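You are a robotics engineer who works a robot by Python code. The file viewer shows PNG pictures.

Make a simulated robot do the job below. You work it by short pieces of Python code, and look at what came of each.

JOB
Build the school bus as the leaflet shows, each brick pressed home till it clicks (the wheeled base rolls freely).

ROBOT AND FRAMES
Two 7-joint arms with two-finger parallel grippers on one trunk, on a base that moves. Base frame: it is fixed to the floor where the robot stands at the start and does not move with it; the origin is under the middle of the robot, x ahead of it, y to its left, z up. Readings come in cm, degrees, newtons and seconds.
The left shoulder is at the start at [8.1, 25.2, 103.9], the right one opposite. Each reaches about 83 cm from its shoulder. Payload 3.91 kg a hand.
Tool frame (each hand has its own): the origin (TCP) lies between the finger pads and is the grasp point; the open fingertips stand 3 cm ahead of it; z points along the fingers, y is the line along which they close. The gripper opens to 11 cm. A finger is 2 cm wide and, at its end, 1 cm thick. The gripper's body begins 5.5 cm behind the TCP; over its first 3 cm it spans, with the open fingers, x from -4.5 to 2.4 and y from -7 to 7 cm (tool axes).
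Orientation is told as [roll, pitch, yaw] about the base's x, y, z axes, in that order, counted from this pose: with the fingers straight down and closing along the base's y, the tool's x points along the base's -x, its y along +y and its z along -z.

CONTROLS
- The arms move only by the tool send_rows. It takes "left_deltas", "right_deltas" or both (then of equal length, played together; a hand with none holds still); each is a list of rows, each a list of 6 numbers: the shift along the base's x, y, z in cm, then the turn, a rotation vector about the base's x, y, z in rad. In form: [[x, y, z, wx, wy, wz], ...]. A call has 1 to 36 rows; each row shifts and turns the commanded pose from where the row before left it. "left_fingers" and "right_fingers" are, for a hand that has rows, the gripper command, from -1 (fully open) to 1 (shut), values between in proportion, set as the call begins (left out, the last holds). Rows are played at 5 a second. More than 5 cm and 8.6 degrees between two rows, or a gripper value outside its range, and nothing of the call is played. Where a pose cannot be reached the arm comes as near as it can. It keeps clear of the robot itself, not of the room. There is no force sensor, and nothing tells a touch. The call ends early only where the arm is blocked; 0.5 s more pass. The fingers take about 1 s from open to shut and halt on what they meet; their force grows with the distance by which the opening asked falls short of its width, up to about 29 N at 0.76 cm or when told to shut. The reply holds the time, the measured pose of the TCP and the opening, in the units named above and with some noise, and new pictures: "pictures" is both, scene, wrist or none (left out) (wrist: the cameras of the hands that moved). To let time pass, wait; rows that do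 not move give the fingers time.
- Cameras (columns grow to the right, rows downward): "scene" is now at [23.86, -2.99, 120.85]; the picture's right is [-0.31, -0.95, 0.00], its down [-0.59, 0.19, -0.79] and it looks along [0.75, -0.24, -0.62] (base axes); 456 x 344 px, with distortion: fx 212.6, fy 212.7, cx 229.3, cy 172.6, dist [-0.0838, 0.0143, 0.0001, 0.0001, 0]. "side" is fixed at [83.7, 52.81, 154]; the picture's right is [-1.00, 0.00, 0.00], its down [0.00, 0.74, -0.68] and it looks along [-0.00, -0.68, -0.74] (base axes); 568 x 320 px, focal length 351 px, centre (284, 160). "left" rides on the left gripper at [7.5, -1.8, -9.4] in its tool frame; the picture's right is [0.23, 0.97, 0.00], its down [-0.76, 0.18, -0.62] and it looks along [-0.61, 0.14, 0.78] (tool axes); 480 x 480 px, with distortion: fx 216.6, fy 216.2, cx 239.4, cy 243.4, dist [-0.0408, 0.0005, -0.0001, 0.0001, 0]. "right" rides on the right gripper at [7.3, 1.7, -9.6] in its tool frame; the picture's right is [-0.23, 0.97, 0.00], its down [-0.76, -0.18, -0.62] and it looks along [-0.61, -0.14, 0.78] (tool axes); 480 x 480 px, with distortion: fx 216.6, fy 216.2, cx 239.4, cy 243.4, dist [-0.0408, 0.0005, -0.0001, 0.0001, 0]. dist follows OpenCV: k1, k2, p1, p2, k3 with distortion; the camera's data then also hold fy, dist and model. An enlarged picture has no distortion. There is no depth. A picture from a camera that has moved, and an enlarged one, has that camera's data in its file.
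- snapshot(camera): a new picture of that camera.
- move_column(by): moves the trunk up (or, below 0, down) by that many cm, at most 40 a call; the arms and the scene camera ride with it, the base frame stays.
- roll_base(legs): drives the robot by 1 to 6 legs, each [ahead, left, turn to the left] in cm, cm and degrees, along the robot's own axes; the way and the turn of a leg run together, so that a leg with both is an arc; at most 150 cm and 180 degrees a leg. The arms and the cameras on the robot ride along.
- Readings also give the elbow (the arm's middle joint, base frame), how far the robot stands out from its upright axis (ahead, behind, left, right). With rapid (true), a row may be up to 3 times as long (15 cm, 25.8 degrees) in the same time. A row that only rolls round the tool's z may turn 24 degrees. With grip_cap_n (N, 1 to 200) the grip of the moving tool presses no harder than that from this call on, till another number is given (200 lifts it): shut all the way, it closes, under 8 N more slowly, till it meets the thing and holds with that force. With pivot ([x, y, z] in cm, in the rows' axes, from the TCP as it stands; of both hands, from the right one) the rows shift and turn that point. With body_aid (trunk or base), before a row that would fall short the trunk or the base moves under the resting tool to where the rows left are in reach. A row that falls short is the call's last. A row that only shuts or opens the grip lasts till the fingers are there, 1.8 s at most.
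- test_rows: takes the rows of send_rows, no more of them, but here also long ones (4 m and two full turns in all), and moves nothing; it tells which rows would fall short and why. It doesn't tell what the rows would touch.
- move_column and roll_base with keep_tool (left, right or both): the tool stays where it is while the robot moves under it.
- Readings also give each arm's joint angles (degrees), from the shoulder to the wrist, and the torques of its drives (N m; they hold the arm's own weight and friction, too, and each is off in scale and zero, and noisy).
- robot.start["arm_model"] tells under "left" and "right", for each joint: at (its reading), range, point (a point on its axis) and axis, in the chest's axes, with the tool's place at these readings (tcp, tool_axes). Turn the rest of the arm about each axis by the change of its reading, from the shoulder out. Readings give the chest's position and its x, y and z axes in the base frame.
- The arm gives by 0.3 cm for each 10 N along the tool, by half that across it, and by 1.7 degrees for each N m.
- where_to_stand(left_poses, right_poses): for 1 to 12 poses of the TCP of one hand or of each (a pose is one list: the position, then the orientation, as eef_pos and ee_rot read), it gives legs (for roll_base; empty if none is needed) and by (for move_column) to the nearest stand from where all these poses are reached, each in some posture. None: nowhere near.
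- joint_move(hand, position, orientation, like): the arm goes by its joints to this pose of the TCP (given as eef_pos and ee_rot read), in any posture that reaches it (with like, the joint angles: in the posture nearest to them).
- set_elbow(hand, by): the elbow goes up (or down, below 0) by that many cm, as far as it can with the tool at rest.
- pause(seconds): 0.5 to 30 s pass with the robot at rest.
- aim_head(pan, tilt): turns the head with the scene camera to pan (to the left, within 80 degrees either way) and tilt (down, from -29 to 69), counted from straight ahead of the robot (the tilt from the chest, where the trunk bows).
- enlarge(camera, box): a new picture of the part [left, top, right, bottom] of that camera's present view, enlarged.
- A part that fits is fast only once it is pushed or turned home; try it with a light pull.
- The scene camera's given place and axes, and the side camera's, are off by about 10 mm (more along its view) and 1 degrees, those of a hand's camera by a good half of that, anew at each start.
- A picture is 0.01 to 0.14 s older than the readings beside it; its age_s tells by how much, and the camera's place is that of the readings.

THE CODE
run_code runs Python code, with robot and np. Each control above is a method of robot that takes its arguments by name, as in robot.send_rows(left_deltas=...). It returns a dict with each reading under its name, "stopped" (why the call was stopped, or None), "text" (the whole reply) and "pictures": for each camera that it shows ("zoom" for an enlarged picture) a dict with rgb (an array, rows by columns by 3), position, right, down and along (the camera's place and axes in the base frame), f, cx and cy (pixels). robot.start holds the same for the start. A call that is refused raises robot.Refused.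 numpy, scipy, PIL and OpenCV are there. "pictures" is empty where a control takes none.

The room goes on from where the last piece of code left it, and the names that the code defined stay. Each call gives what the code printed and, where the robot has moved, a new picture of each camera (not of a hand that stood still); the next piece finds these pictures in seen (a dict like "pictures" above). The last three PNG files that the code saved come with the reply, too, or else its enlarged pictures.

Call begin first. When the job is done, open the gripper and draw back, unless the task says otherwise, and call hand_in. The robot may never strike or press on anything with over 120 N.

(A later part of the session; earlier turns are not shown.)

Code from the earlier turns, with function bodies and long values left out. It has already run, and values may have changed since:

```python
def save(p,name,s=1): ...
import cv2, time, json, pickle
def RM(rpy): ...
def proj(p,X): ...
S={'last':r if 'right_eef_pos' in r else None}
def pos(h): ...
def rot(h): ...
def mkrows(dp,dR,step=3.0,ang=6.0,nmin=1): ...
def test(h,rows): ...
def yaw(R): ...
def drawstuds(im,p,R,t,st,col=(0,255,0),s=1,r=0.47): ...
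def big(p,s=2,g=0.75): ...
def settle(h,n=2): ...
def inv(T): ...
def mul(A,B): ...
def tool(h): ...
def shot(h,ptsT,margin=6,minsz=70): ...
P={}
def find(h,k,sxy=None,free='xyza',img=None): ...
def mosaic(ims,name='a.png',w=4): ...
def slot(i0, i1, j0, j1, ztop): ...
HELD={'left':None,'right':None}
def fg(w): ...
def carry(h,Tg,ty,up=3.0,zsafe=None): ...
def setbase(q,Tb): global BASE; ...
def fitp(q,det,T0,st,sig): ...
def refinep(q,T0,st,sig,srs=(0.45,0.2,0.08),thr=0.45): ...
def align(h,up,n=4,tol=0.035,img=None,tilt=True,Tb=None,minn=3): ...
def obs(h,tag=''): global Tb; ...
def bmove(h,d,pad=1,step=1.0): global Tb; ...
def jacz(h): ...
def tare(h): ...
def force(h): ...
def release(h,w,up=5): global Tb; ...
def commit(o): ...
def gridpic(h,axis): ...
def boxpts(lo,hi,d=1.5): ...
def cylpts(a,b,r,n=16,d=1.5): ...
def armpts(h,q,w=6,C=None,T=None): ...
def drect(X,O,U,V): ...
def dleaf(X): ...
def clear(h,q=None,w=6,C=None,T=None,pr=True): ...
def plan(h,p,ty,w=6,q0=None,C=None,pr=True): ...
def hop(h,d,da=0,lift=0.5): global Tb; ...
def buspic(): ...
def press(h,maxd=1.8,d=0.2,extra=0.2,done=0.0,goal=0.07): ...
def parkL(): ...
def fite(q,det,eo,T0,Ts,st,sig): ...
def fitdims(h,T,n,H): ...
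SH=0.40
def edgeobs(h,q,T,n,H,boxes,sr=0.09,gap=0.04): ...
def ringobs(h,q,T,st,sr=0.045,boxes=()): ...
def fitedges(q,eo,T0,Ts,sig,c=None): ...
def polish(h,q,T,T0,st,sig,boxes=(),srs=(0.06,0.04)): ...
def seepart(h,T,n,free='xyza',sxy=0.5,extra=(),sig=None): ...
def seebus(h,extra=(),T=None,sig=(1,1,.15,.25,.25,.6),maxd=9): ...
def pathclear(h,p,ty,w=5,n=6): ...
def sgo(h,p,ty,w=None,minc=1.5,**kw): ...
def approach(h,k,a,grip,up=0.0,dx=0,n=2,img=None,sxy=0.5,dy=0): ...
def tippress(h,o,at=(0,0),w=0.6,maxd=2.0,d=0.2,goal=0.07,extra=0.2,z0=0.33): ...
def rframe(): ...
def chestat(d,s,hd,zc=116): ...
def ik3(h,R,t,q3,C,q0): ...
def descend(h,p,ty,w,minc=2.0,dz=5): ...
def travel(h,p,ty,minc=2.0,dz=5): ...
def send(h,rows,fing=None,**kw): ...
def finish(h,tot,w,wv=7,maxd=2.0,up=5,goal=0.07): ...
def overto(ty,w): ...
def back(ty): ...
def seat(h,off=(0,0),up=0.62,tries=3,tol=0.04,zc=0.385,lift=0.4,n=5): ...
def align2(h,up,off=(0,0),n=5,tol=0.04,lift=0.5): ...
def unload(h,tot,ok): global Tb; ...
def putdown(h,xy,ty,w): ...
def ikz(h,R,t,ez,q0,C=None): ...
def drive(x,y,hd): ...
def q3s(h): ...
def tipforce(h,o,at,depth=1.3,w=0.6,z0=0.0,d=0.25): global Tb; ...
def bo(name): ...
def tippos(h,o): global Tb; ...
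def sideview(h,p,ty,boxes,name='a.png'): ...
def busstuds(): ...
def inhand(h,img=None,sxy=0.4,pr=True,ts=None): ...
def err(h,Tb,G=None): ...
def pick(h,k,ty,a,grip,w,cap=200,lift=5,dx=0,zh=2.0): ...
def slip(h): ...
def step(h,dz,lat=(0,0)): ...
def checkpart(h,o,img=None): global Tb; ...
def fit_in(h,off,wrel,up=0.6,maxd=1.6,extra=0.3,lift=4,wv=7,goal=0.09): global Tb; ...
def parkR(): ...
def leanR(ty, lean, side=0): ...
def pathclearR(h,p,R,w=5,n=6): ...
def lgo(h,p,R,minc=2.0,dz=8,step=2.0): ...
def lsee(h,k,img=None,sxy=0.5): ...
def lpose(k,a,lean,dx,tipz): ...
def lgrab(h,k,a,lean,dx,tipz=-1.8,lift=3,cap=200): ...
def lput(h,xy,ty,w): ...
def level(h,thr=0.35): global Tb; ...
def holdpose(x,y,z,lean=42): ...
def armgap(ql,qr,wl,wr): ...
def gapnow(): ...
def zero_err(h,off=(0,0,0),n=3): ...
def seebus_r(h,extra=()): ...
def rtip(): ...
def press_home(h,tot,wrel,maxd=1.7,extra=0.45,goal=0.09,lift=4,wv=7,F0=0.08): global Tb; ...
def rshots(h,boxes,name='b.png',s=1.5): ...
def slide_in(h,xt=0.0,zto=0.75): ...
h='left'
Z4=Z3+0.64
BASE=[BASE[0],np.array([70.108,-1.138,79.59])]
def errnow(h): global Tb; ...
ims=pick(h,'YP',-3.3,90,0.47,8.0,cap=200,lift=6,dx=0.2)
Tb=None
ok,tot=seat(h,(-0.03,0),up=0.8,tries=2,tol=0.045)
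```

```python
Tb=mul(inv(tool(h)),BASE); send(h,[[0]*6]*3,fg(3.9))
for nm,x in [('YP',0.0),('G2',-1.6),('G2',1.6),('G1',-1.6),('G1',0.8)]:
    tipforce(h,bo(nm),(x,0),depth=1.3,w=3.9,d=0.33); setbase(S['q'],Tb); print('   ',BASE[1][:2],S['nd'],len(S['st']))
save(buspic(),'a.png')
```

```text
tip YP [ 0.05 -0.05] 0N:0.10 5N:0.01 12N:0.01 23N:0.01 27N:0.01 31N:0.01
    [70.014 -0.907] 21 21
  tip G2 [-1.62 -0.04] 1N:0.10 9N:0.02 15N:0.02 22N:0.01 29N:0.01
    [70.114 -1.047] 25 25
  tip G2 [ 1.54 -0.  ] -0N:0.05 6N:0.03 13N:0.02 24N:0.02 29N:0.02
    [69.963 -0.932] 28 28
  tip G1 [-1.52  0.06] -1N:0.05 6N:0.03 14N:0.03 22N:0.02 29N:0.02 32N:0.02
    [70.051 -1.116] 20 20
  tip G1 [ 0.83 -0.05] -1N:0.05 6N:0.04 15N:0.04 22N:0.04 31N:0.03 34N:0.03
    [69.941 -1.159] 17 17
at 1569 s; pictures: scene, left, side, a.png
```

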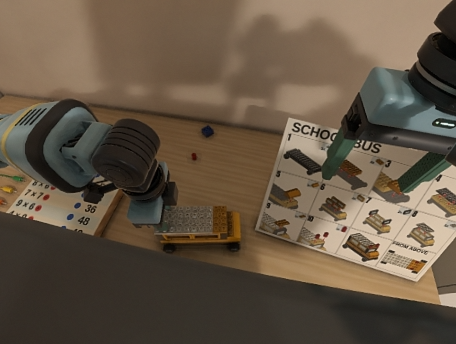

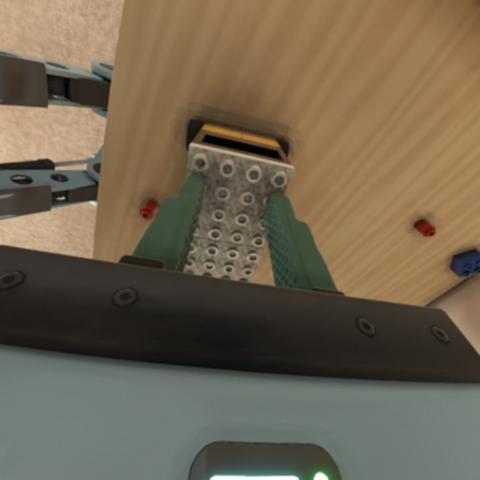

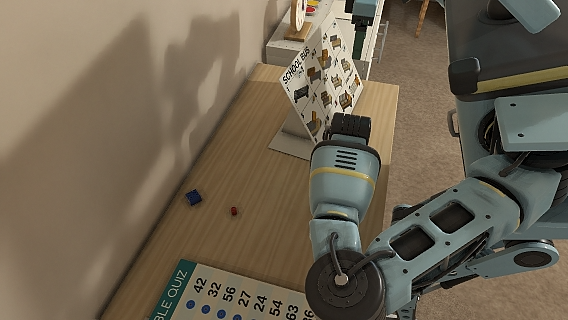

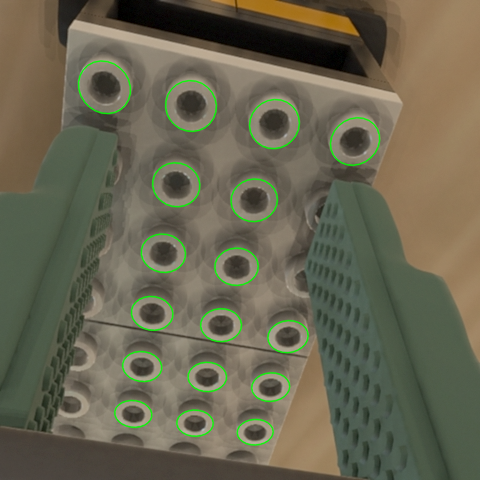

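```python
travel(h,[74,6,95],-80,dz=8); send(h,[[0]*6]*2,fg(4.0)); travel(h,[90,2,90],-60,dz=8)
travel(h,P['R1']['t']+[0,0,3+1.5],-60,dz=8); settle(h,2); ims=[]
up=1.5+1.2+SH-0.2
T=approach(h,'R1',0,1.2,up=up,n=2,img=ims); print(T[1],P['R1'])
send(h,mkrows([0,0,-(up-0.3)],np.zeros(3),1.2)+[[0]*6])
T=approach(h,'R1',0,1.2,0,n=2,sxy=0.3,img=ims); print(T[1],P['R1'],pos(h)); mosaic(ims)
```

```text
travel min clear [22.283 33.41  24.301] [102.7, 50.7, -80.2, 133.3, 84.5, -95.7, 17.9] 3.89
  travel min clear [17.744 17.287 19.505] [101.2, 38.6, -82.4, 95.0, 79.6, -89.9, 11.8] 4.0
  travel min clear [18.654 11.568 12.111] [96.1, 30.3, -83.7, 74.0, 75.4, -82.7, 0.2] 4.0
  R1 1 off [ 0.117  0.032 -0.037] [ 0.  -0.2  0. ] 0.004
  R1 1 off [0.023 0.046 0.001] [ 0.1 -0.2 -0. ] 0.006
[0.008 0.038 4.301] {'n': (1, 1), 'H': 1.92, 't': array([95.773,  1.189, 78.34 ]), 'yaw': -59.83293060267511}
  R1 1 off [-0.157  0.036  0.509] [ 0.1 -0.1 -0. ] 0.008
  R1 1 off [-0.013 -0.017 -0.   ] [-0.1  0.2 -0. ] 0.007
[-0.008 -0.014  1.4  ] {'n': (1, 1), 'H': 1.92, 't': array([95.734,  1.041, 78.34 ]), 'yaw': -59.91551130412227} [95.78  1.06 79.77]
at 1580 s; pictures: scene, left, side, a.png
```

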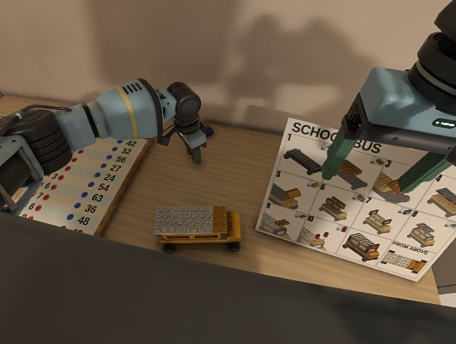

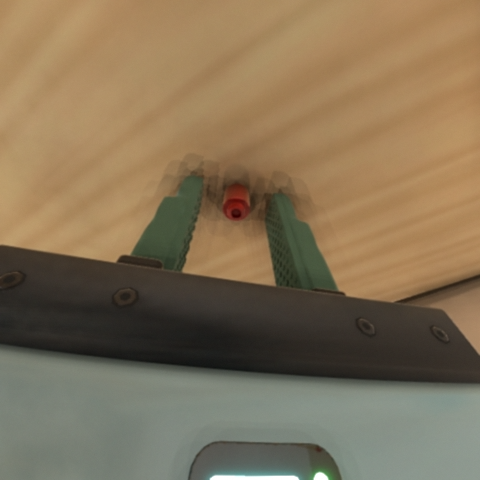

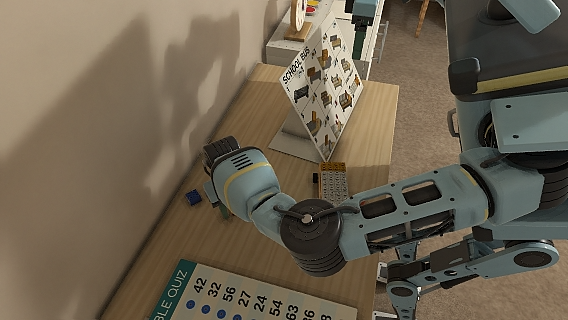

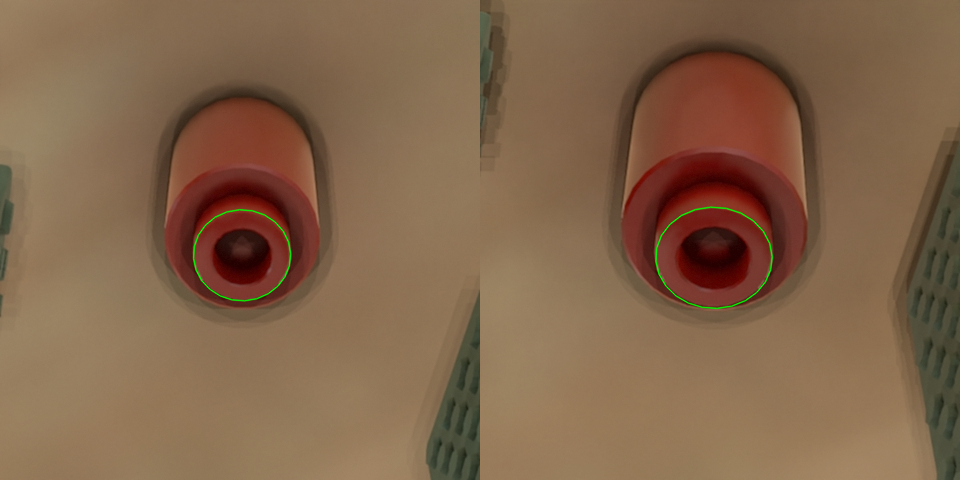

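```python
def lamppic(h,T,r=0.78):
    q=shot(h,T[1]+np.array([[a,b,c] for a in (-1.1,1.1) for b in (-1.1,1.1) for c in (0,-2.4)])@T[0].T); s=1.5; im=big(q,s); im0=im.copy()
    th=np.linspace(0,2*np.pi,60)
    for rr,z in [(0.48,0),(r,-SH),(r,-SH-1.9)]:
        uv=proj(q,T[1]+np.c_[rr*np.cos(th),rr*np.sin(th),0*th+z]@T[0].T)
        cv2.polylines(im,[np.round(((uv+0.5)*s-0.5)*8).astype(np.int32)],False,(0,255,0),1,cv2.LINE_AA,3)
    return im
def lampgrab(h,k,T):
    ims=[lamppic(h,T)]; z0=pos(h)[2]
    send(h,[[0]*6]*6,1,grip_cap_n=15); print(S['last'][h+'_grip_width'])
    send(h,mkrows([0,0,4],np.zeros(3),1.5)+[[0]*6])
    T=(T[0],np.array([T[1][0],-0.042,T[1][2]])); HELD[h]=dict(name=k,n=(1,1),H=1.92,T=T,frozen=True)
    T2,st,det,e,q=seepart(h,T,(1,1),sxy=0.2,sig=(1,1,.03,.1,.1,3)); print('in hand',len(det),round(e,3),T2[1])
    ims.append(lamppic(h,T)); mosaic(ims)
    return T2
T2=lampgrab(h,'R1',T)
```

```text
1.44
in hand 1 0.017 [ 0.092 -0.067  1.397]
at 1584 s; pictures: scene, left, side, a.png
```

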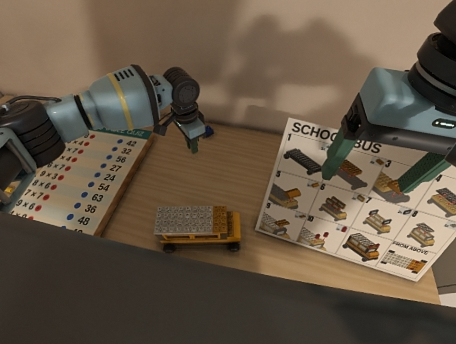

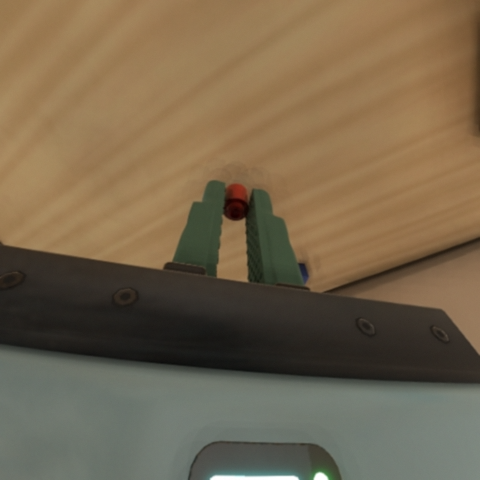

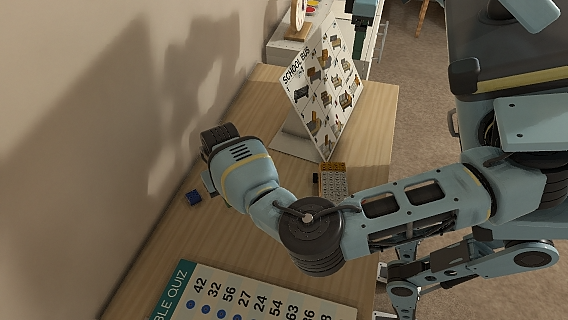

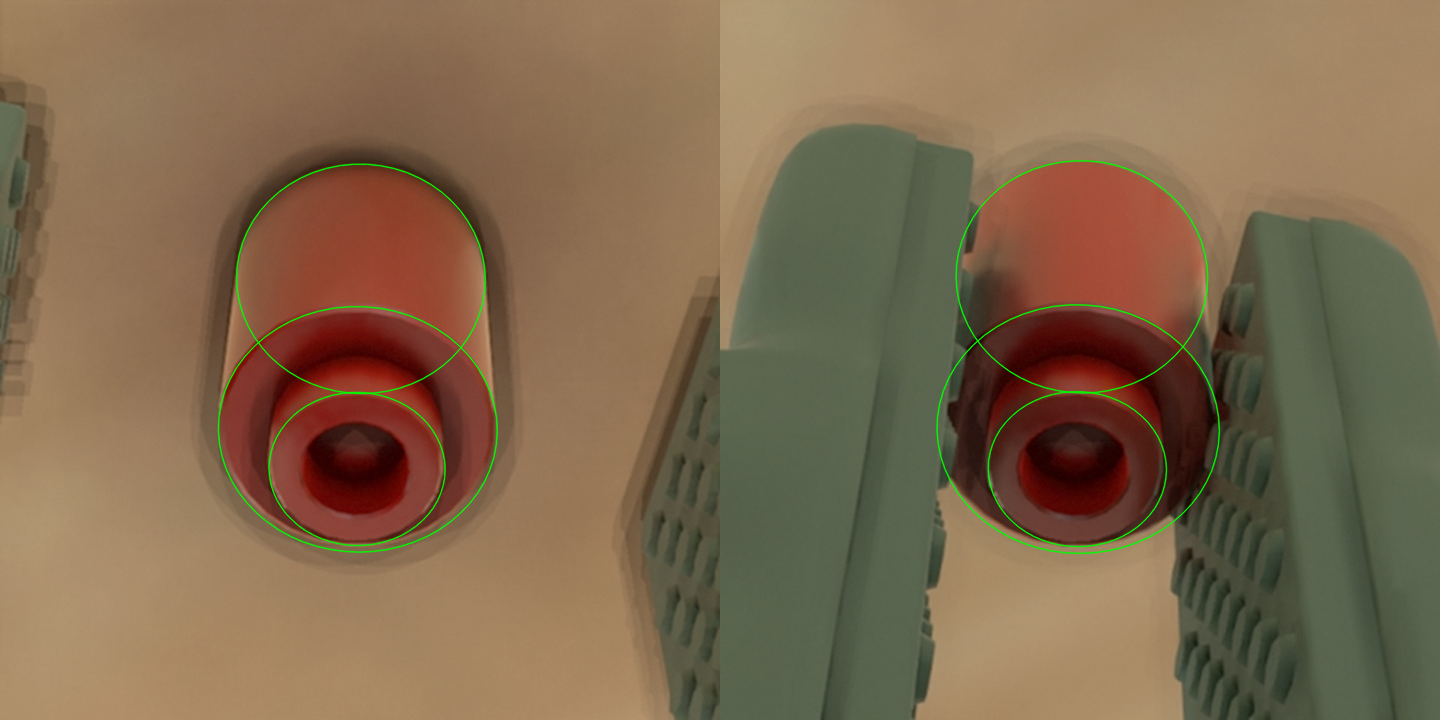

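```python
o=HELD[h]; o['T']=(o['T'][0],np.array([o['T'][1][0],-0.052,o['T'][1][2]])); Z5=Z4+1.91
travel(h,[88,0,95],-75,dz=8); travel(h,[73,-5,95],-93.4,dz=8)
carry(h,slot(9,9,3,3,Z5),-93.4,up=2.0); Tb=None; print(errnow(h),S['nd']); setbase(S['q'],Tb); print(BASE[1]); ims=[buspic()]
def lampseat(h,off=(0,0)):
    dp,da=align2(h,0.62,off,n=6,tol=0.04,lift=0.4); tare(h); tot=-(dp[2]-0.34)
    for i in range(6):
        dp,da=step(h,-0.12); tot+=0.12
        if tot>0.1: break
    return dp,tot
dp,tot=lampseat(h); ims.append(buspic()); mosaic(ims); save(lamppic(h,HELD[h]['T']),'b.png')
```

```text
travel min clear [16.577 15.232 18.659] [105.5, 36.7, -80.5, 98.6, 83.4, -95.3, 1.9] 1.44
  travel min clear [11.987 24.585 24.303] [104.7, 29.3, -82.3, 121.3, 83.6, -97.1, 14.0] 1.44
(array([0.133, 0.08 , 1.875]), array([ 0.193,  0.246, -0.449])) 21/21
[70.043 -1.134 79.59 ]
  align it2 n20/20 [0.018 0.02  0.541] [0.208 0.228 0.046]
  -0.12 hz1.40 F0 n19/19 [0.02 0.   0.43] [0.2 0.2 0.1]
  -0.12 hz1.40 F1 n19/19 [0.03 0.01 0.37] [0.2 0.3 0.1]
  -0.12 hz1.40 F2 n19/19 [0.02 0.   0.36] [0.2 0.2 0.1]
at 1595 s; pictures: scene, left, side, a.png, b.png
```

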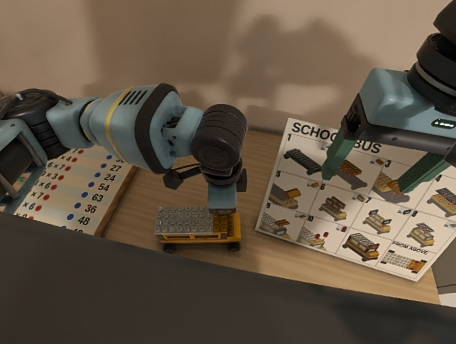

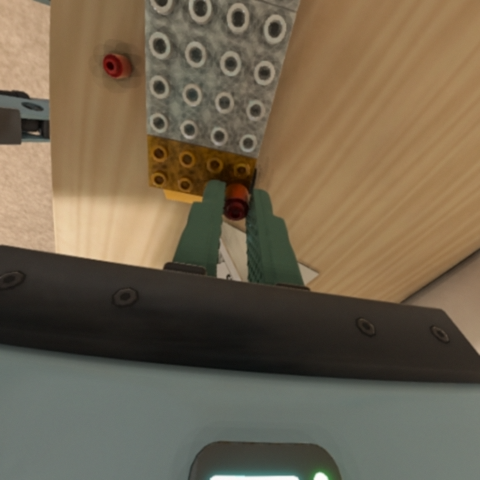

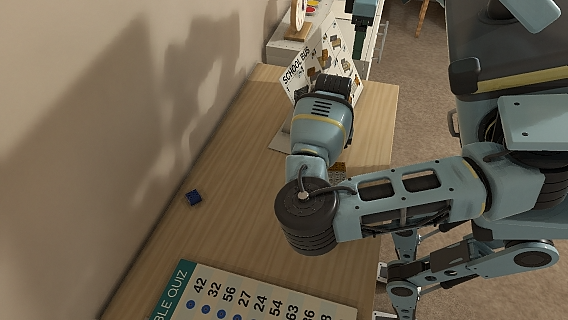

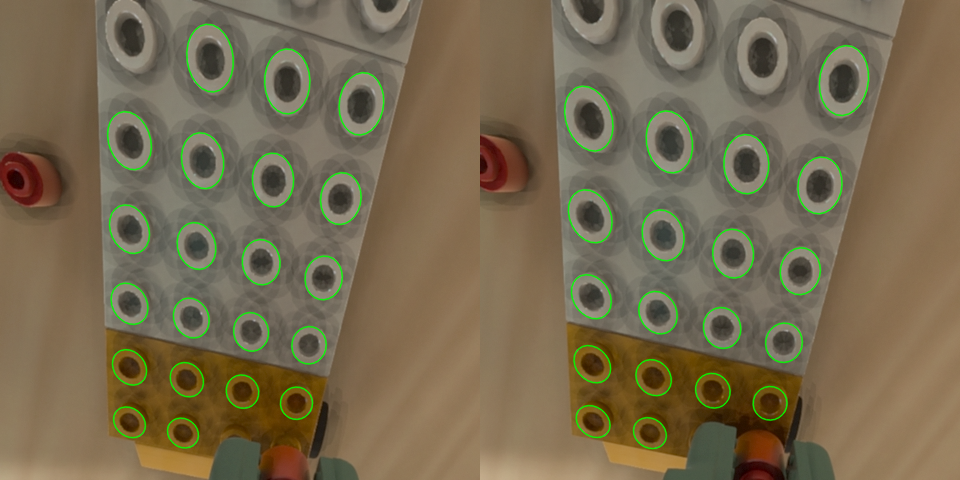

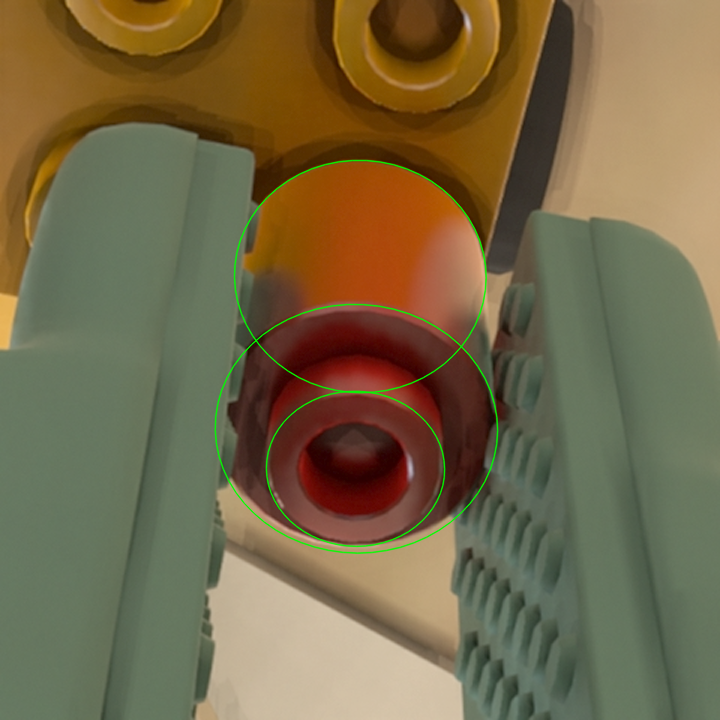

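```python
ok,tot=press(h,done=tot,maxd=1.0,d=0.15,extra=0.3,goal=0.09); print(ok,tot); save(lamppic(h,HELD[h]['T']),'a.png')
```

```text
-0.15 hz1.40 F4 n19/19 [0.03 0.   0.29] [0.2 0.3 0.1]
  -0.15 hz1.40 F3 n19/19 [0.02 0.01 0.07] [0.2 0.2 0. ]
  -0.30 hz1.40 F7 n19/19 [0.03 0.   0.05] [0.2 0.3 0.1]
True 0.7591537538266178
at 1596 s; pictures: scene, left, side, a.png
```

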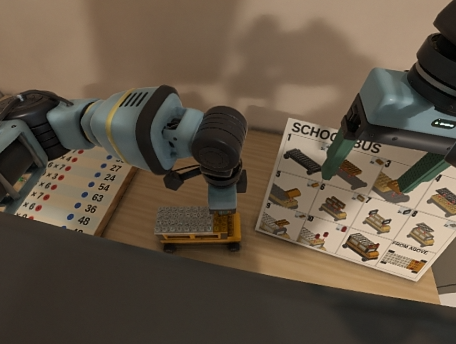

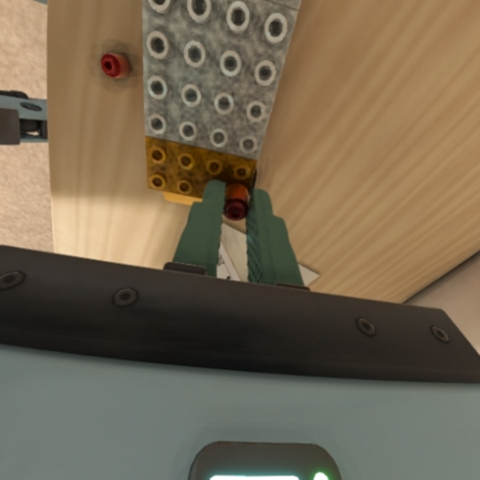

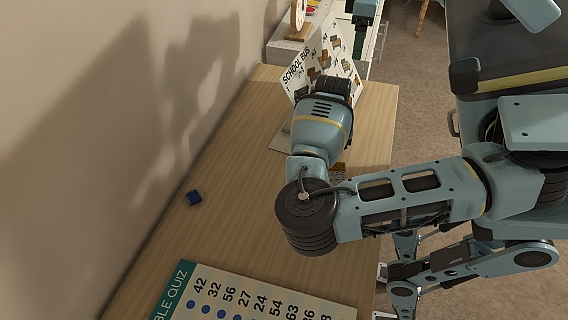

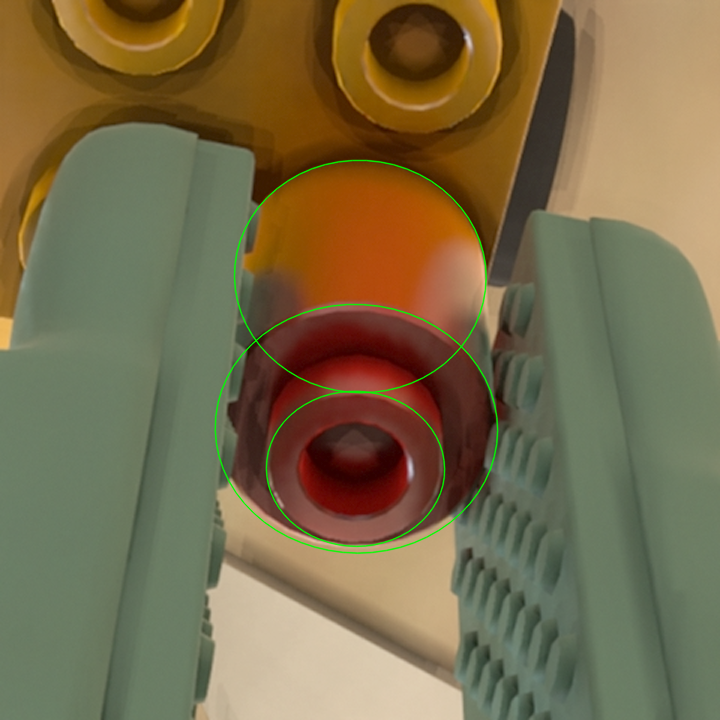

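```python
step(h,-0.2); tot+=0.2; unload(h,tot+0.1,True); o=release(h,3.0,up=4); send(h,[[0]*6]*3,fg(7)); Tb=None; ims=[]
dp,da=checkpart(h,o,ims); commit(o); save(lamppic(h,mul(Tb,o['G'])),'a.png')
for ty in (-93,-60,-120): plan(h,[61.4,-1.5,79.8],ty,4); print(test(h,mkrows(np.array([61.4,-1.5,79.8])-pos(h),RM([0,0,ty])@rot(h).T)))
```

```text
-0.20 hz1.40 F15 n19/19 [0.02 0.02 0.04] [-0.   0.4  0. ]
  unloaded F -3
  check R1 bus 22/22 e0.008 part 1 e0.005 [-0.004  0.002  0.025] [ 0.    -0.001  0.001] BASE [70.117 -1.189] 87.12
[61.4, -1.5, 79.8] -93 ik err 0.0  clear leaf 12.7 fing wall 36.3 elbow table 9.3 body [  86.   29. -100.  133.   55.  -91.   29.]
every row is in reach
[61.4, -1.5, 79.8] -60 ik err 0.0  clear leaf 14.1 body wall 38.0 elbow table 9.2 body [ 80.  30. -94. 133.  53. -95.  59.]
every row is in reach
[61.4, -1.5, 79.8] -120 ik err 0.0  clear leaf 11.9 fing wall 35.2 elbow table 9.3 body [  90.   28. -104.  133.   56.  -87.    5.]
every row is in reach
at 1601 s; pictures: scene, left, side, a.png
```

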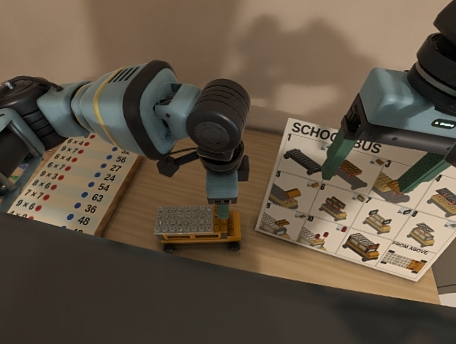

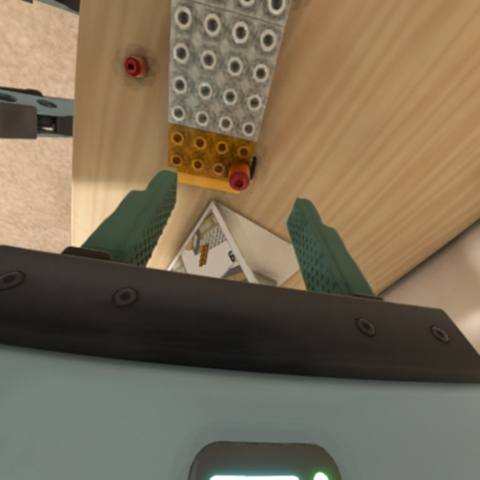

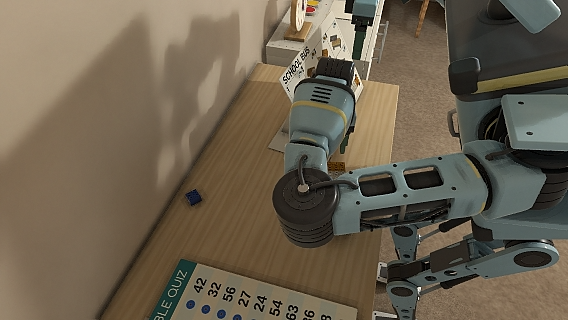

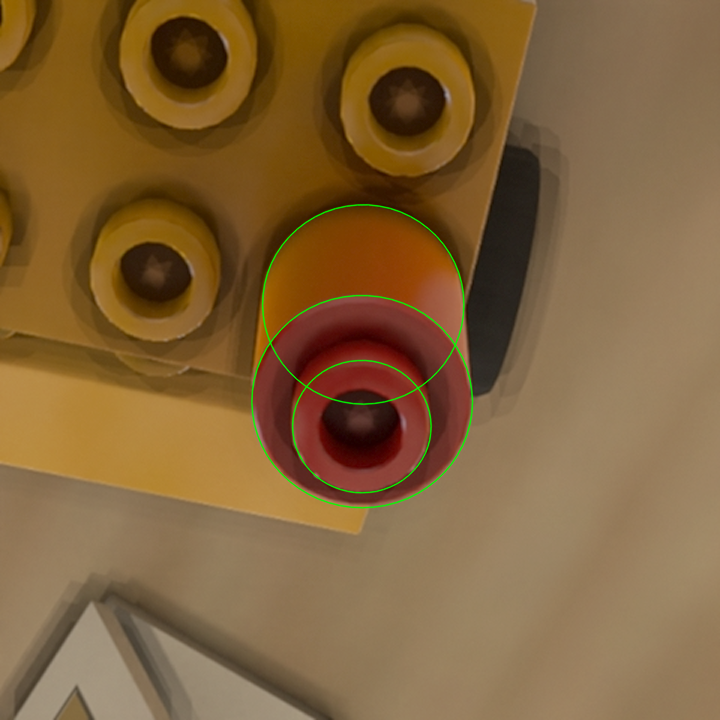

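```python
ty=yaw(BASE[0])-90
plan(h,[61.4,-1.5,79.8],ty,4); print(test(h,mkrows(np.array([61.4,-1.5,79.8])-pos(h),RM([0,0,ty])@rot(h).T)))
send(h,[[0]*6]*2,fg(4.0)); travel(h,[68,-3,96],-50,dz=8); travel(h,[61.2,-1.5,94],ty,dz=8); travel(h,[61.2,-1.5,86],ty,dz=4); settle(h,2); ims=[]
R_,t_,det,q=find(h,'R2',img=ims); P['R2']['t'][:2]=t_[:2]; print('lamp in bus frame',BASE[0].T@(t_-BASE[1])); q3s(h); mosaic(ims)
```

```text
[61.4, -1.5, 79.8] -2.87782389729324 ik err 0.0  clear leaf 12.0 fing wall 42.0 elbow table 9.2 body [  67.   29.  -82.  133.   47. -104.  108.]
every row is in reach
  travel min clear [13.385 33.716 24.361] [103.6, 29.9, -80.4, 131.8, 85.3, -99.4, 66.9] 4.06
  travel min clear [16.386 33.136 23.621] [102.9, 26.1, -85.5, 142.8, 82.6, -98.1, 129.1] 4.06
  travel min clear [13.809 33.445 15.43 ] [94.2, 28.1, -96.7, 138.6, 65.8, -93.0, 124.6] 4.06
R2 1 / 1 [61.384 -1.62  78.34 ] -60.0 e 0
lamp in bus frame [-0.869  8.7   -1.25 ]
[61. -1. 86.] [ 94.  28. -97. 139.  66. -93. 125.] [ 78.  25. 105.]
at 1611 s; pictures: scene, left, side, a.png
```

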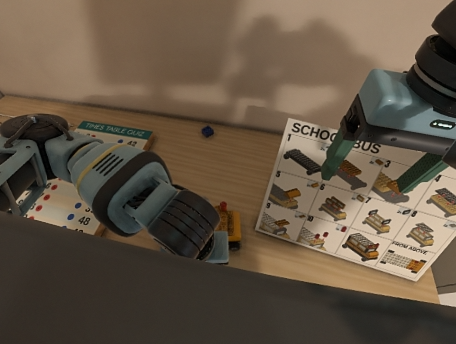

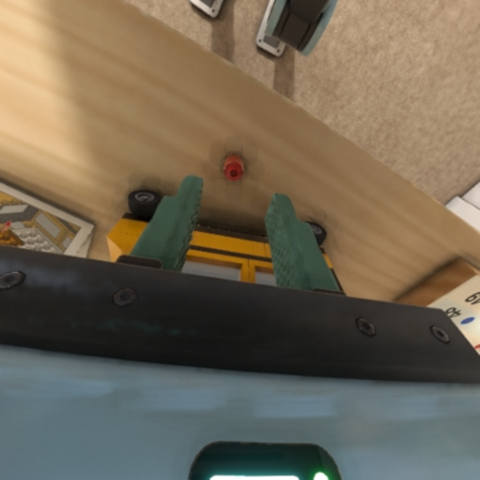

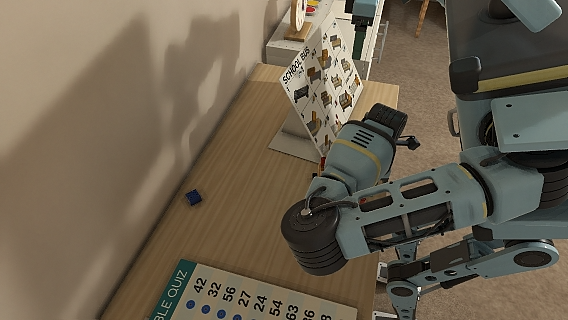

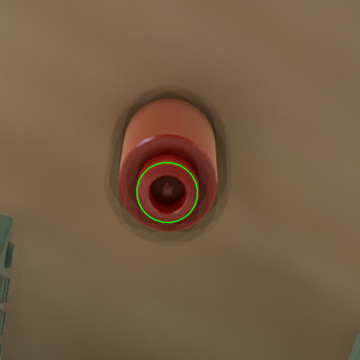

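```python
def busclear(h):
    A=armpts(h,np.array(S['last'][h+'_joint angles']),S['last'][h+'_grip_width'],T=tool(h)); o={}
    for k,X in A.items():
        Y=(X-BASE[1])@BASE[0]; d=np.maximum(np.abs(Y-[0,0,2.5])-[9.6,3.2,4.56],0); o[k]=round(float(np.linalg.norm(d,axis=1).min()),1)
    return o
travel(h,P['R2']['t']+[0,0,3+1.5],ty,dz=8); settle(h,2); ims=[]; print(busclear(h))
up=1.5+1.05+SH-0.2
T=approach(h,'R2',0,1.05,up=up,n=2); print(T[1],busclear(h))
send(h,mkrows([0,0,-(up-0.3)],np.zeros(3),0.8)+[[0]*6]); print(busclear(h))
T=approach(h,'R2',0,1.05,0,n=2,sxy=0.3); print(T[1],pos(h),busclear(h))
T2=lampgrab(h,'R2',T)
```

```text
travel min clear [12.329 34.856 12.296] [90.9, 27.8, -99.7, 135.4, 60.5, -90.9, 122.9] 4.06
{'fing': 4.6, 'body': 3.0, 'cam': 11.3, 'wrist': 11.6, 'fore': 9.7, 'elbow': 16.3, 'upper': 18.4}
  R2 1 off [-0.116  0.097  0.29 ] [0. 0. 0.] 0.007
  R2 1 off [-0.007 -0.01  -0.002] [0. 0. 0.] 0.007
[-0.007 -0.01   4.298] {'fing': 4.4, 'body': 2.6, 'cam': 10.9, 'wrist': 11.2, 'fore': 9.3, 'elbow': 16.4, 'upper': 18.5}
{'fing': 4.6, 'body': 1.1, 'cam': 9.7, 'wrist': 9.2, 'fore': 7.4, 'elbow': 16.2, 'upper': 17.8}
  R2 1 off [ 0.074 -0.13   0.237] [0. 0. 0.] 0.02
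  R2 1 off [-0.002 -0.031 -0.018] [0. 0. 0.] 0.014
[-0.002 -0.031  1.532] [61.22 -1.64 80.03] {'fing': 4.6, 'body': 1.2, 'cam': 9.7, 'wrist': 9.1, 'fore': 7.3, 'elbow': 16.1, 'upper': 17.7}
1.44
in hand 1 0.01 [-0.009 -0.082  1.53 ]
at 1618 s; pictures: scene, left, side, a.png
```

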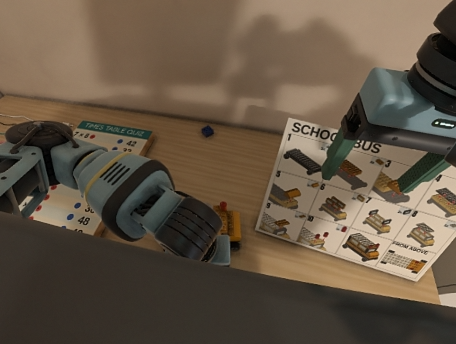

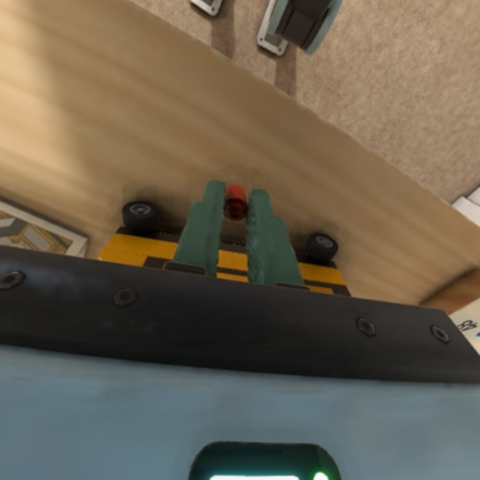

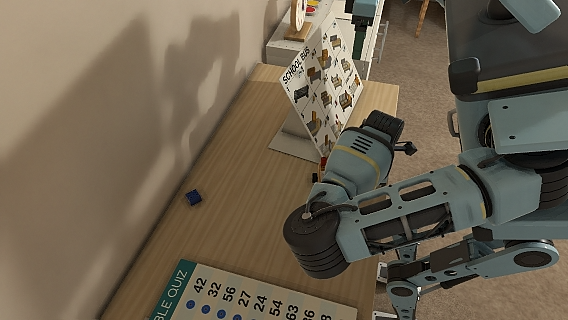

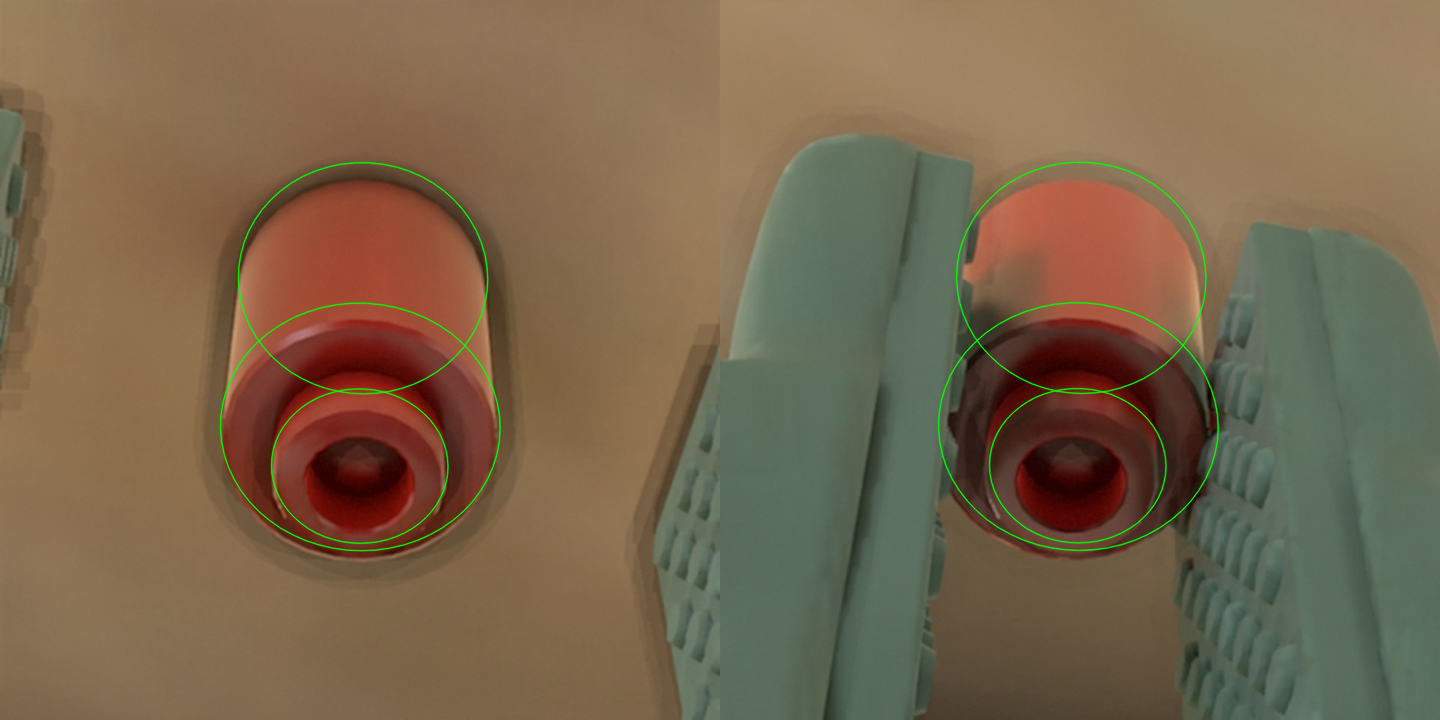

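```python
o=HELD[h]; o['T']=(o['T'][0],np.array([-0.10,-0.054,1.532]))
travel(h,[61,-1.6,95],ty,dz=6); travel(h,[67.5,-5.5,95],-93,dz=8)
carry(h,slot(9,9,0,0,Z5),-93,up=2.2); Tb=None; print(errnow(h),S['nd']); setbase(S['q'],Tb); print(BASE[1]); save(buspic(),'a.png'); save(lamppic(h,o['T']),'b.png')
```

```text
travel min clear [16.179 33.321 18.854] [102.2, 25.7, -84.2, 143.1, 83.4, -99.1, 130.1] 1.44
  travel min clear [13.046 33.082 24.338] [107.6, 25.8, -86.1, 128.8, 85.2, -94.4, 25.9] 1.44
(array([ 0.066, -0.007,  2.143]), array([-0.225,  0.504,  0.419])) 24/24
[69.996 -1.215 79.59 ]
at 1626 s; pictures: scene, left, side, a.png, b.png
```

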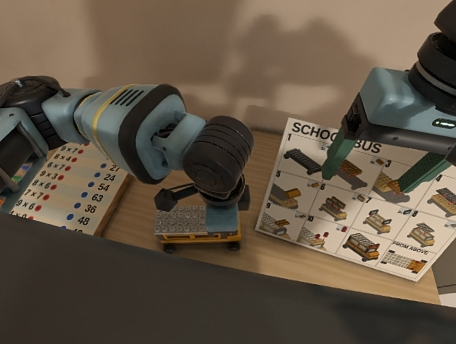

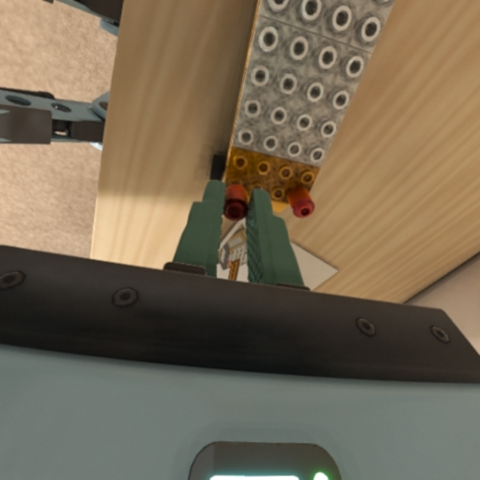

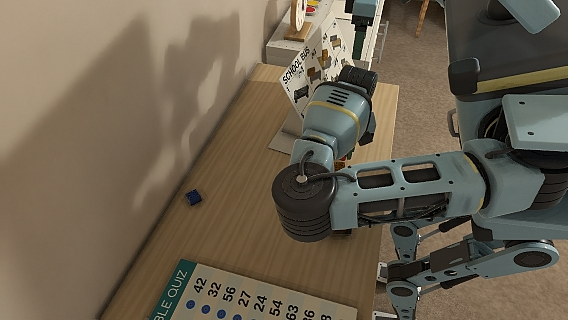

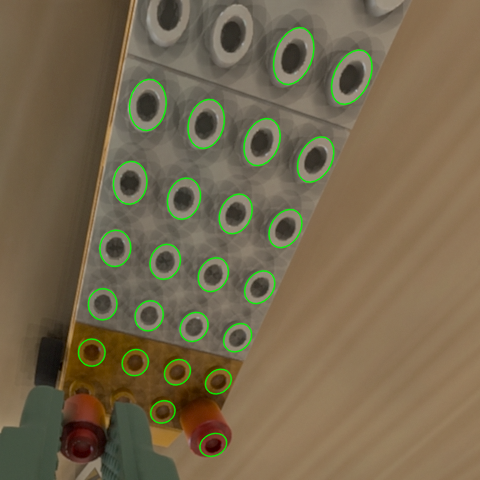

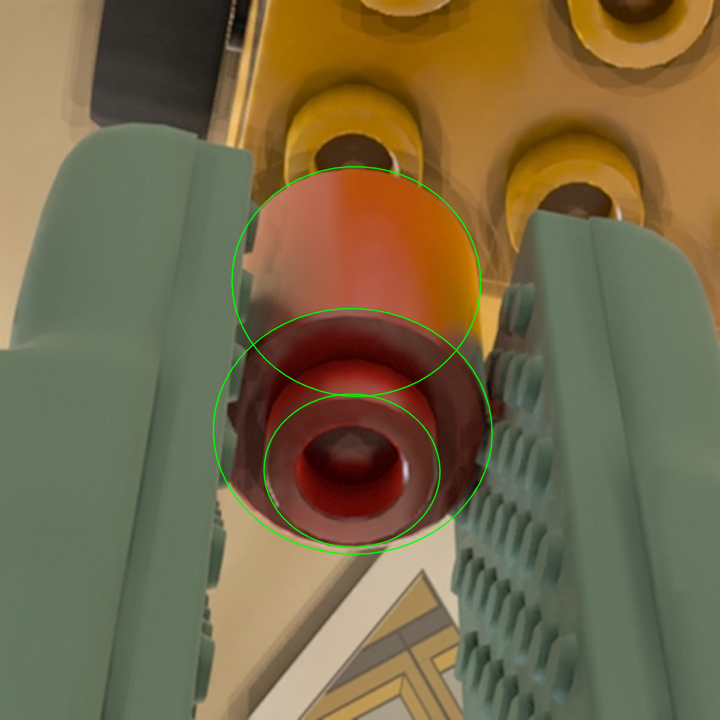

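```python
dp,tot=lampseat(h)
if dp[2]<0.41 and np.abs(dp[:2]).max()<0.07:
    ok,tot=press(h,done=tot,maxd=0.9,d=0.15,extra=0.45,goal=0.11); print(ok,tot)
save(lamppic(h,HELD[h]['T']),'a.png')
```

```text
align it1 n23/23 [0.002 0.032 0.602] [-0.064  0.423 -0.108]
  -0.12 hz1.53 F-0 n23/23 [-0.02  0.03  0.5 ] [-0.1  0.4 -0.1]
  -0.12 hz1.53 F7 n23/23 [-0.01  0.03  0.5 ] [-0.1  0.5 -0.1]
  -0.12 hz1.53 F7 n23/23 [-0.01  0.03  0.5 ] [-0.1  0.5 -0.1]
  -0.12 hz1.53 F9 n23/23 [-0.01  0.03  0.5 ] [-0.2  0.6 -0.1]
at 1630 s; pictures: scene, left, side, a.png
```

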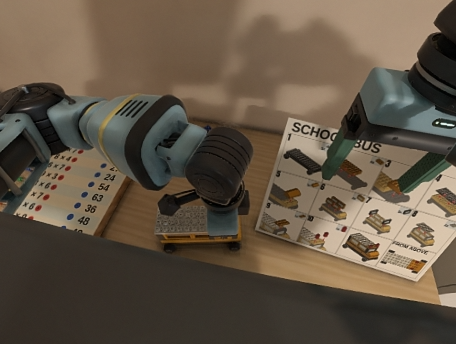

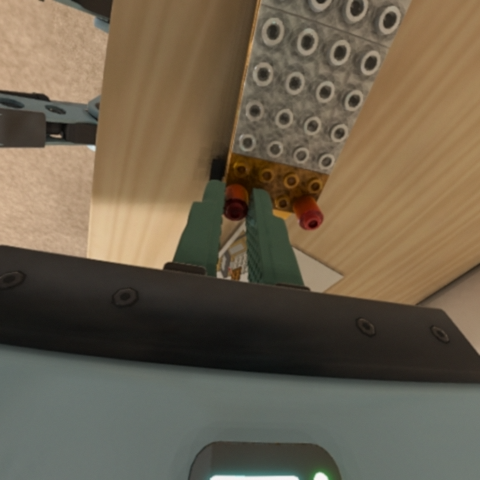

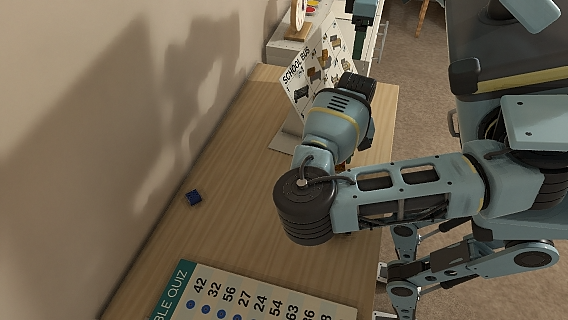

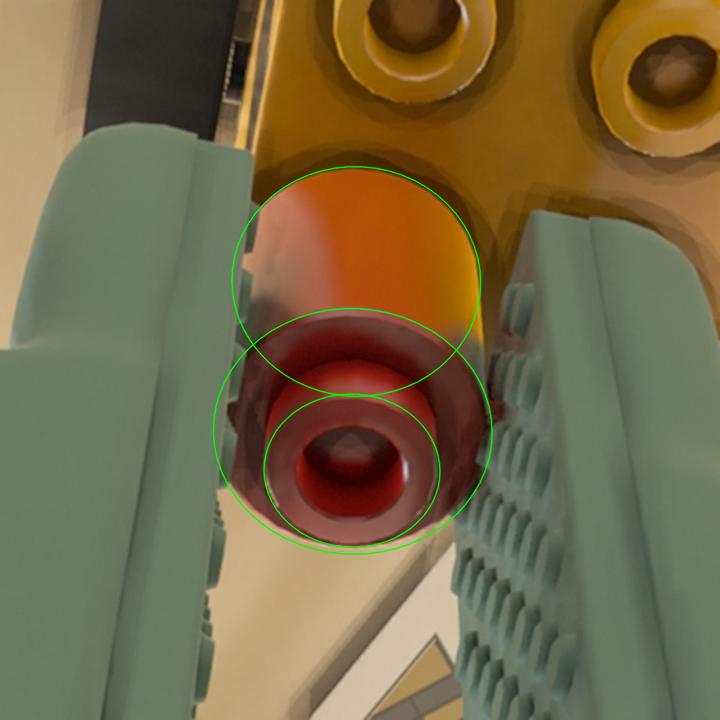

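```python
bmove(h,[0,0,0.6],step=0.4); o['T']=(o['T'][0],o['T'][1]+0.10*np.array([-0.695,0.16,1])); print(o['T'][1])
dp,tot=lampseat(h)
if dp[2]<0.38 and np.abs(dp[:2]).max()<0.07:
    ok,tot=press(h,done=tot,maxd=0.8,d=0.15,extra=0.45,goal=0.09); print(ok,tot)
save(lamppic(h,HELD[h]['T']),'a.png')
```

```text
[-0.169 -0.038  1.632]
  align it5 n23/23 [-0.002 -0.026  0.611] [-0.039  0.368 -0.08 ]
  -0.12 hz1.63 F1 n23/23 [ 0.01 -0.04  0.51] [-0.1  0.5 -0.1]
  -0.12 hz1.63 F-0 n23/23 [ 0.   -0.05  0.38] [-0.1  0.5 -0.1]
  -0.12 hz1.63 F0 n23/23 [-0.01 -0.01  0.31] [ 0.   0.4 -0.1]
  -0.12 hz1.63 F3 n23/23 [-0.01 -0.01  0.29] [ 0.   0.4 -0.1]
  -0.15 hz1.63 F4 n23/23 [-0.01 -0.01  0.18] [-0.   0.4 -0.1]
  -0.15 hz1.63 F3 n23/23 [-0.02 -0.   -0.02] [-0.1  0.4 -0.1]
  -0.45 hz1.63 F14 n22/22 [-0.01  0.   -0.05] [-0.2  0.7 -0.1]
True 0.9593353006143379
at 1638 s; pictures: scene, left, side, a.png
```

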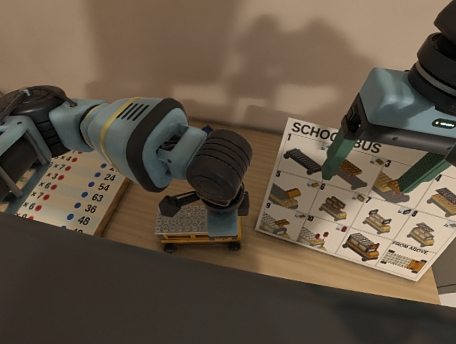

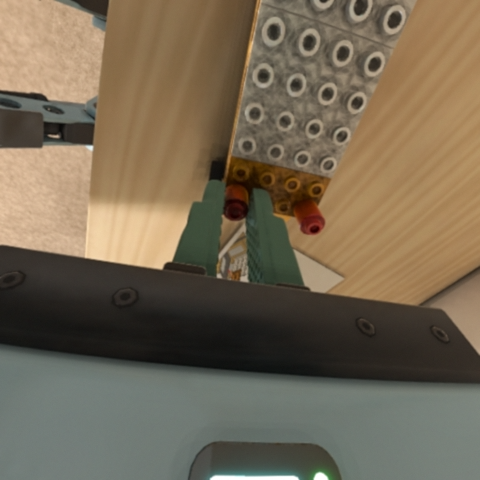

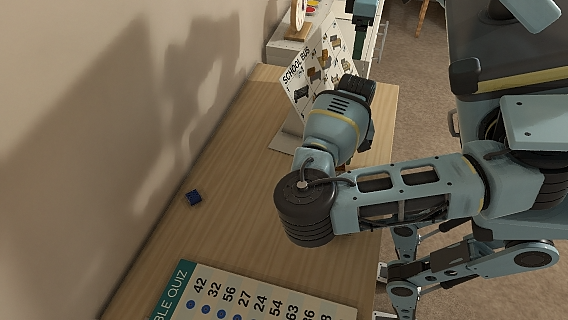

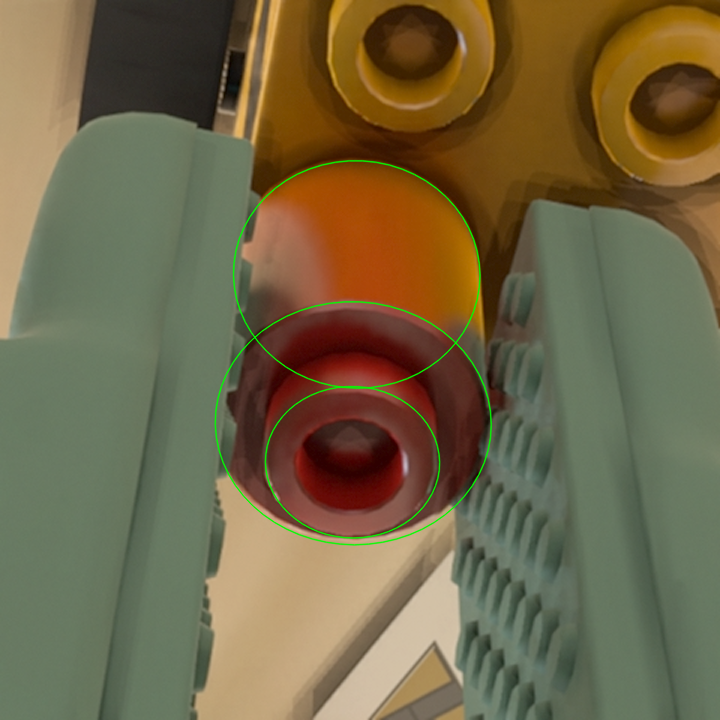

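```python
unload(h,tot+0.03,True); o=release(h,3.0,up=4.5); send(h,[[0]*6]*3,fg(10),grip_cap_n=200); Tb=None; ims=[]
dp,da=checkpart(h,o,ims); commit(o); T,st,det,e,q=seebus(h); print(len(det),len(st),e); im=big(q,1.5); drawstuds(im,q,*T,st,s=1.5); save(np.hstack([lamppic(h,mul(Tb,o['G'])),im]),'a.png')
travel(h,[66,-2,96],-50,dz=8); travel(h,[64,-1,95],-3,dz=8)
lgo(h,[62,-1,90.5],leanR(-3,22),dz=4); settle(h,2); print(busclear(h)); q3s(h)
rshots(h,[(-10,0.5,3.2,-2,9),(-0.5,10,3.2,-2,7.5)],'b.png',1.6)
```

```text
unloaded F 0
  check R2 bus 26/26 e0.009 part 1 e0.005 [-0.011  0.008 -0.012] [-0.    -0.001 -0.001] BASE [70.062 -1.339] 87.04
27 27 0.00847906352448249
  travel min clear [15.035 33.53  24.668] [106.9, 30.4, -83.8, 135.9, 86.6, -96.3, 71.3] 10.02
  travel min clear [14.963 34.259 24.343] [104.7, 30.5, -84.3, 140.3, 84.5, -97.1, 122.5] 10.02
Traceback (most recent call last):
  File "code190", line 4, in <module>
    lgo(h,[62,-1,90.5],leanR(-3,22),dz=4); settle(h,2); print(busclear(h)); q3s(h)
    ~~~^^^^^^^^^^^^^^^^^^^^^^^^^^^^^^^^^^
  File "code141", line 12, in lgo
    go(h,pi,Ri,step=step); m.append(clear(h,w=w,pr=False))
    ~~^^^^^^^^^^^^^^^^^^^
  File "code17", line 10, in go
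    if 'every row' not in t: raise RuntimeError(t)
                             ^^^^^^^^^^^^^^^^^^^^^
RuntimeError: left hand would fall short: row 2 (row 2: joint 4 at its end (1 is at the shoulder); short by 0.6 cm and 2.0 degrees; the last pose is in reach with the trunk moved by 5.0 cm; with body_aid the robot looks for a place from which the rows are in reach)
at 1647 s; pictures: scene, left, side, a.png
```

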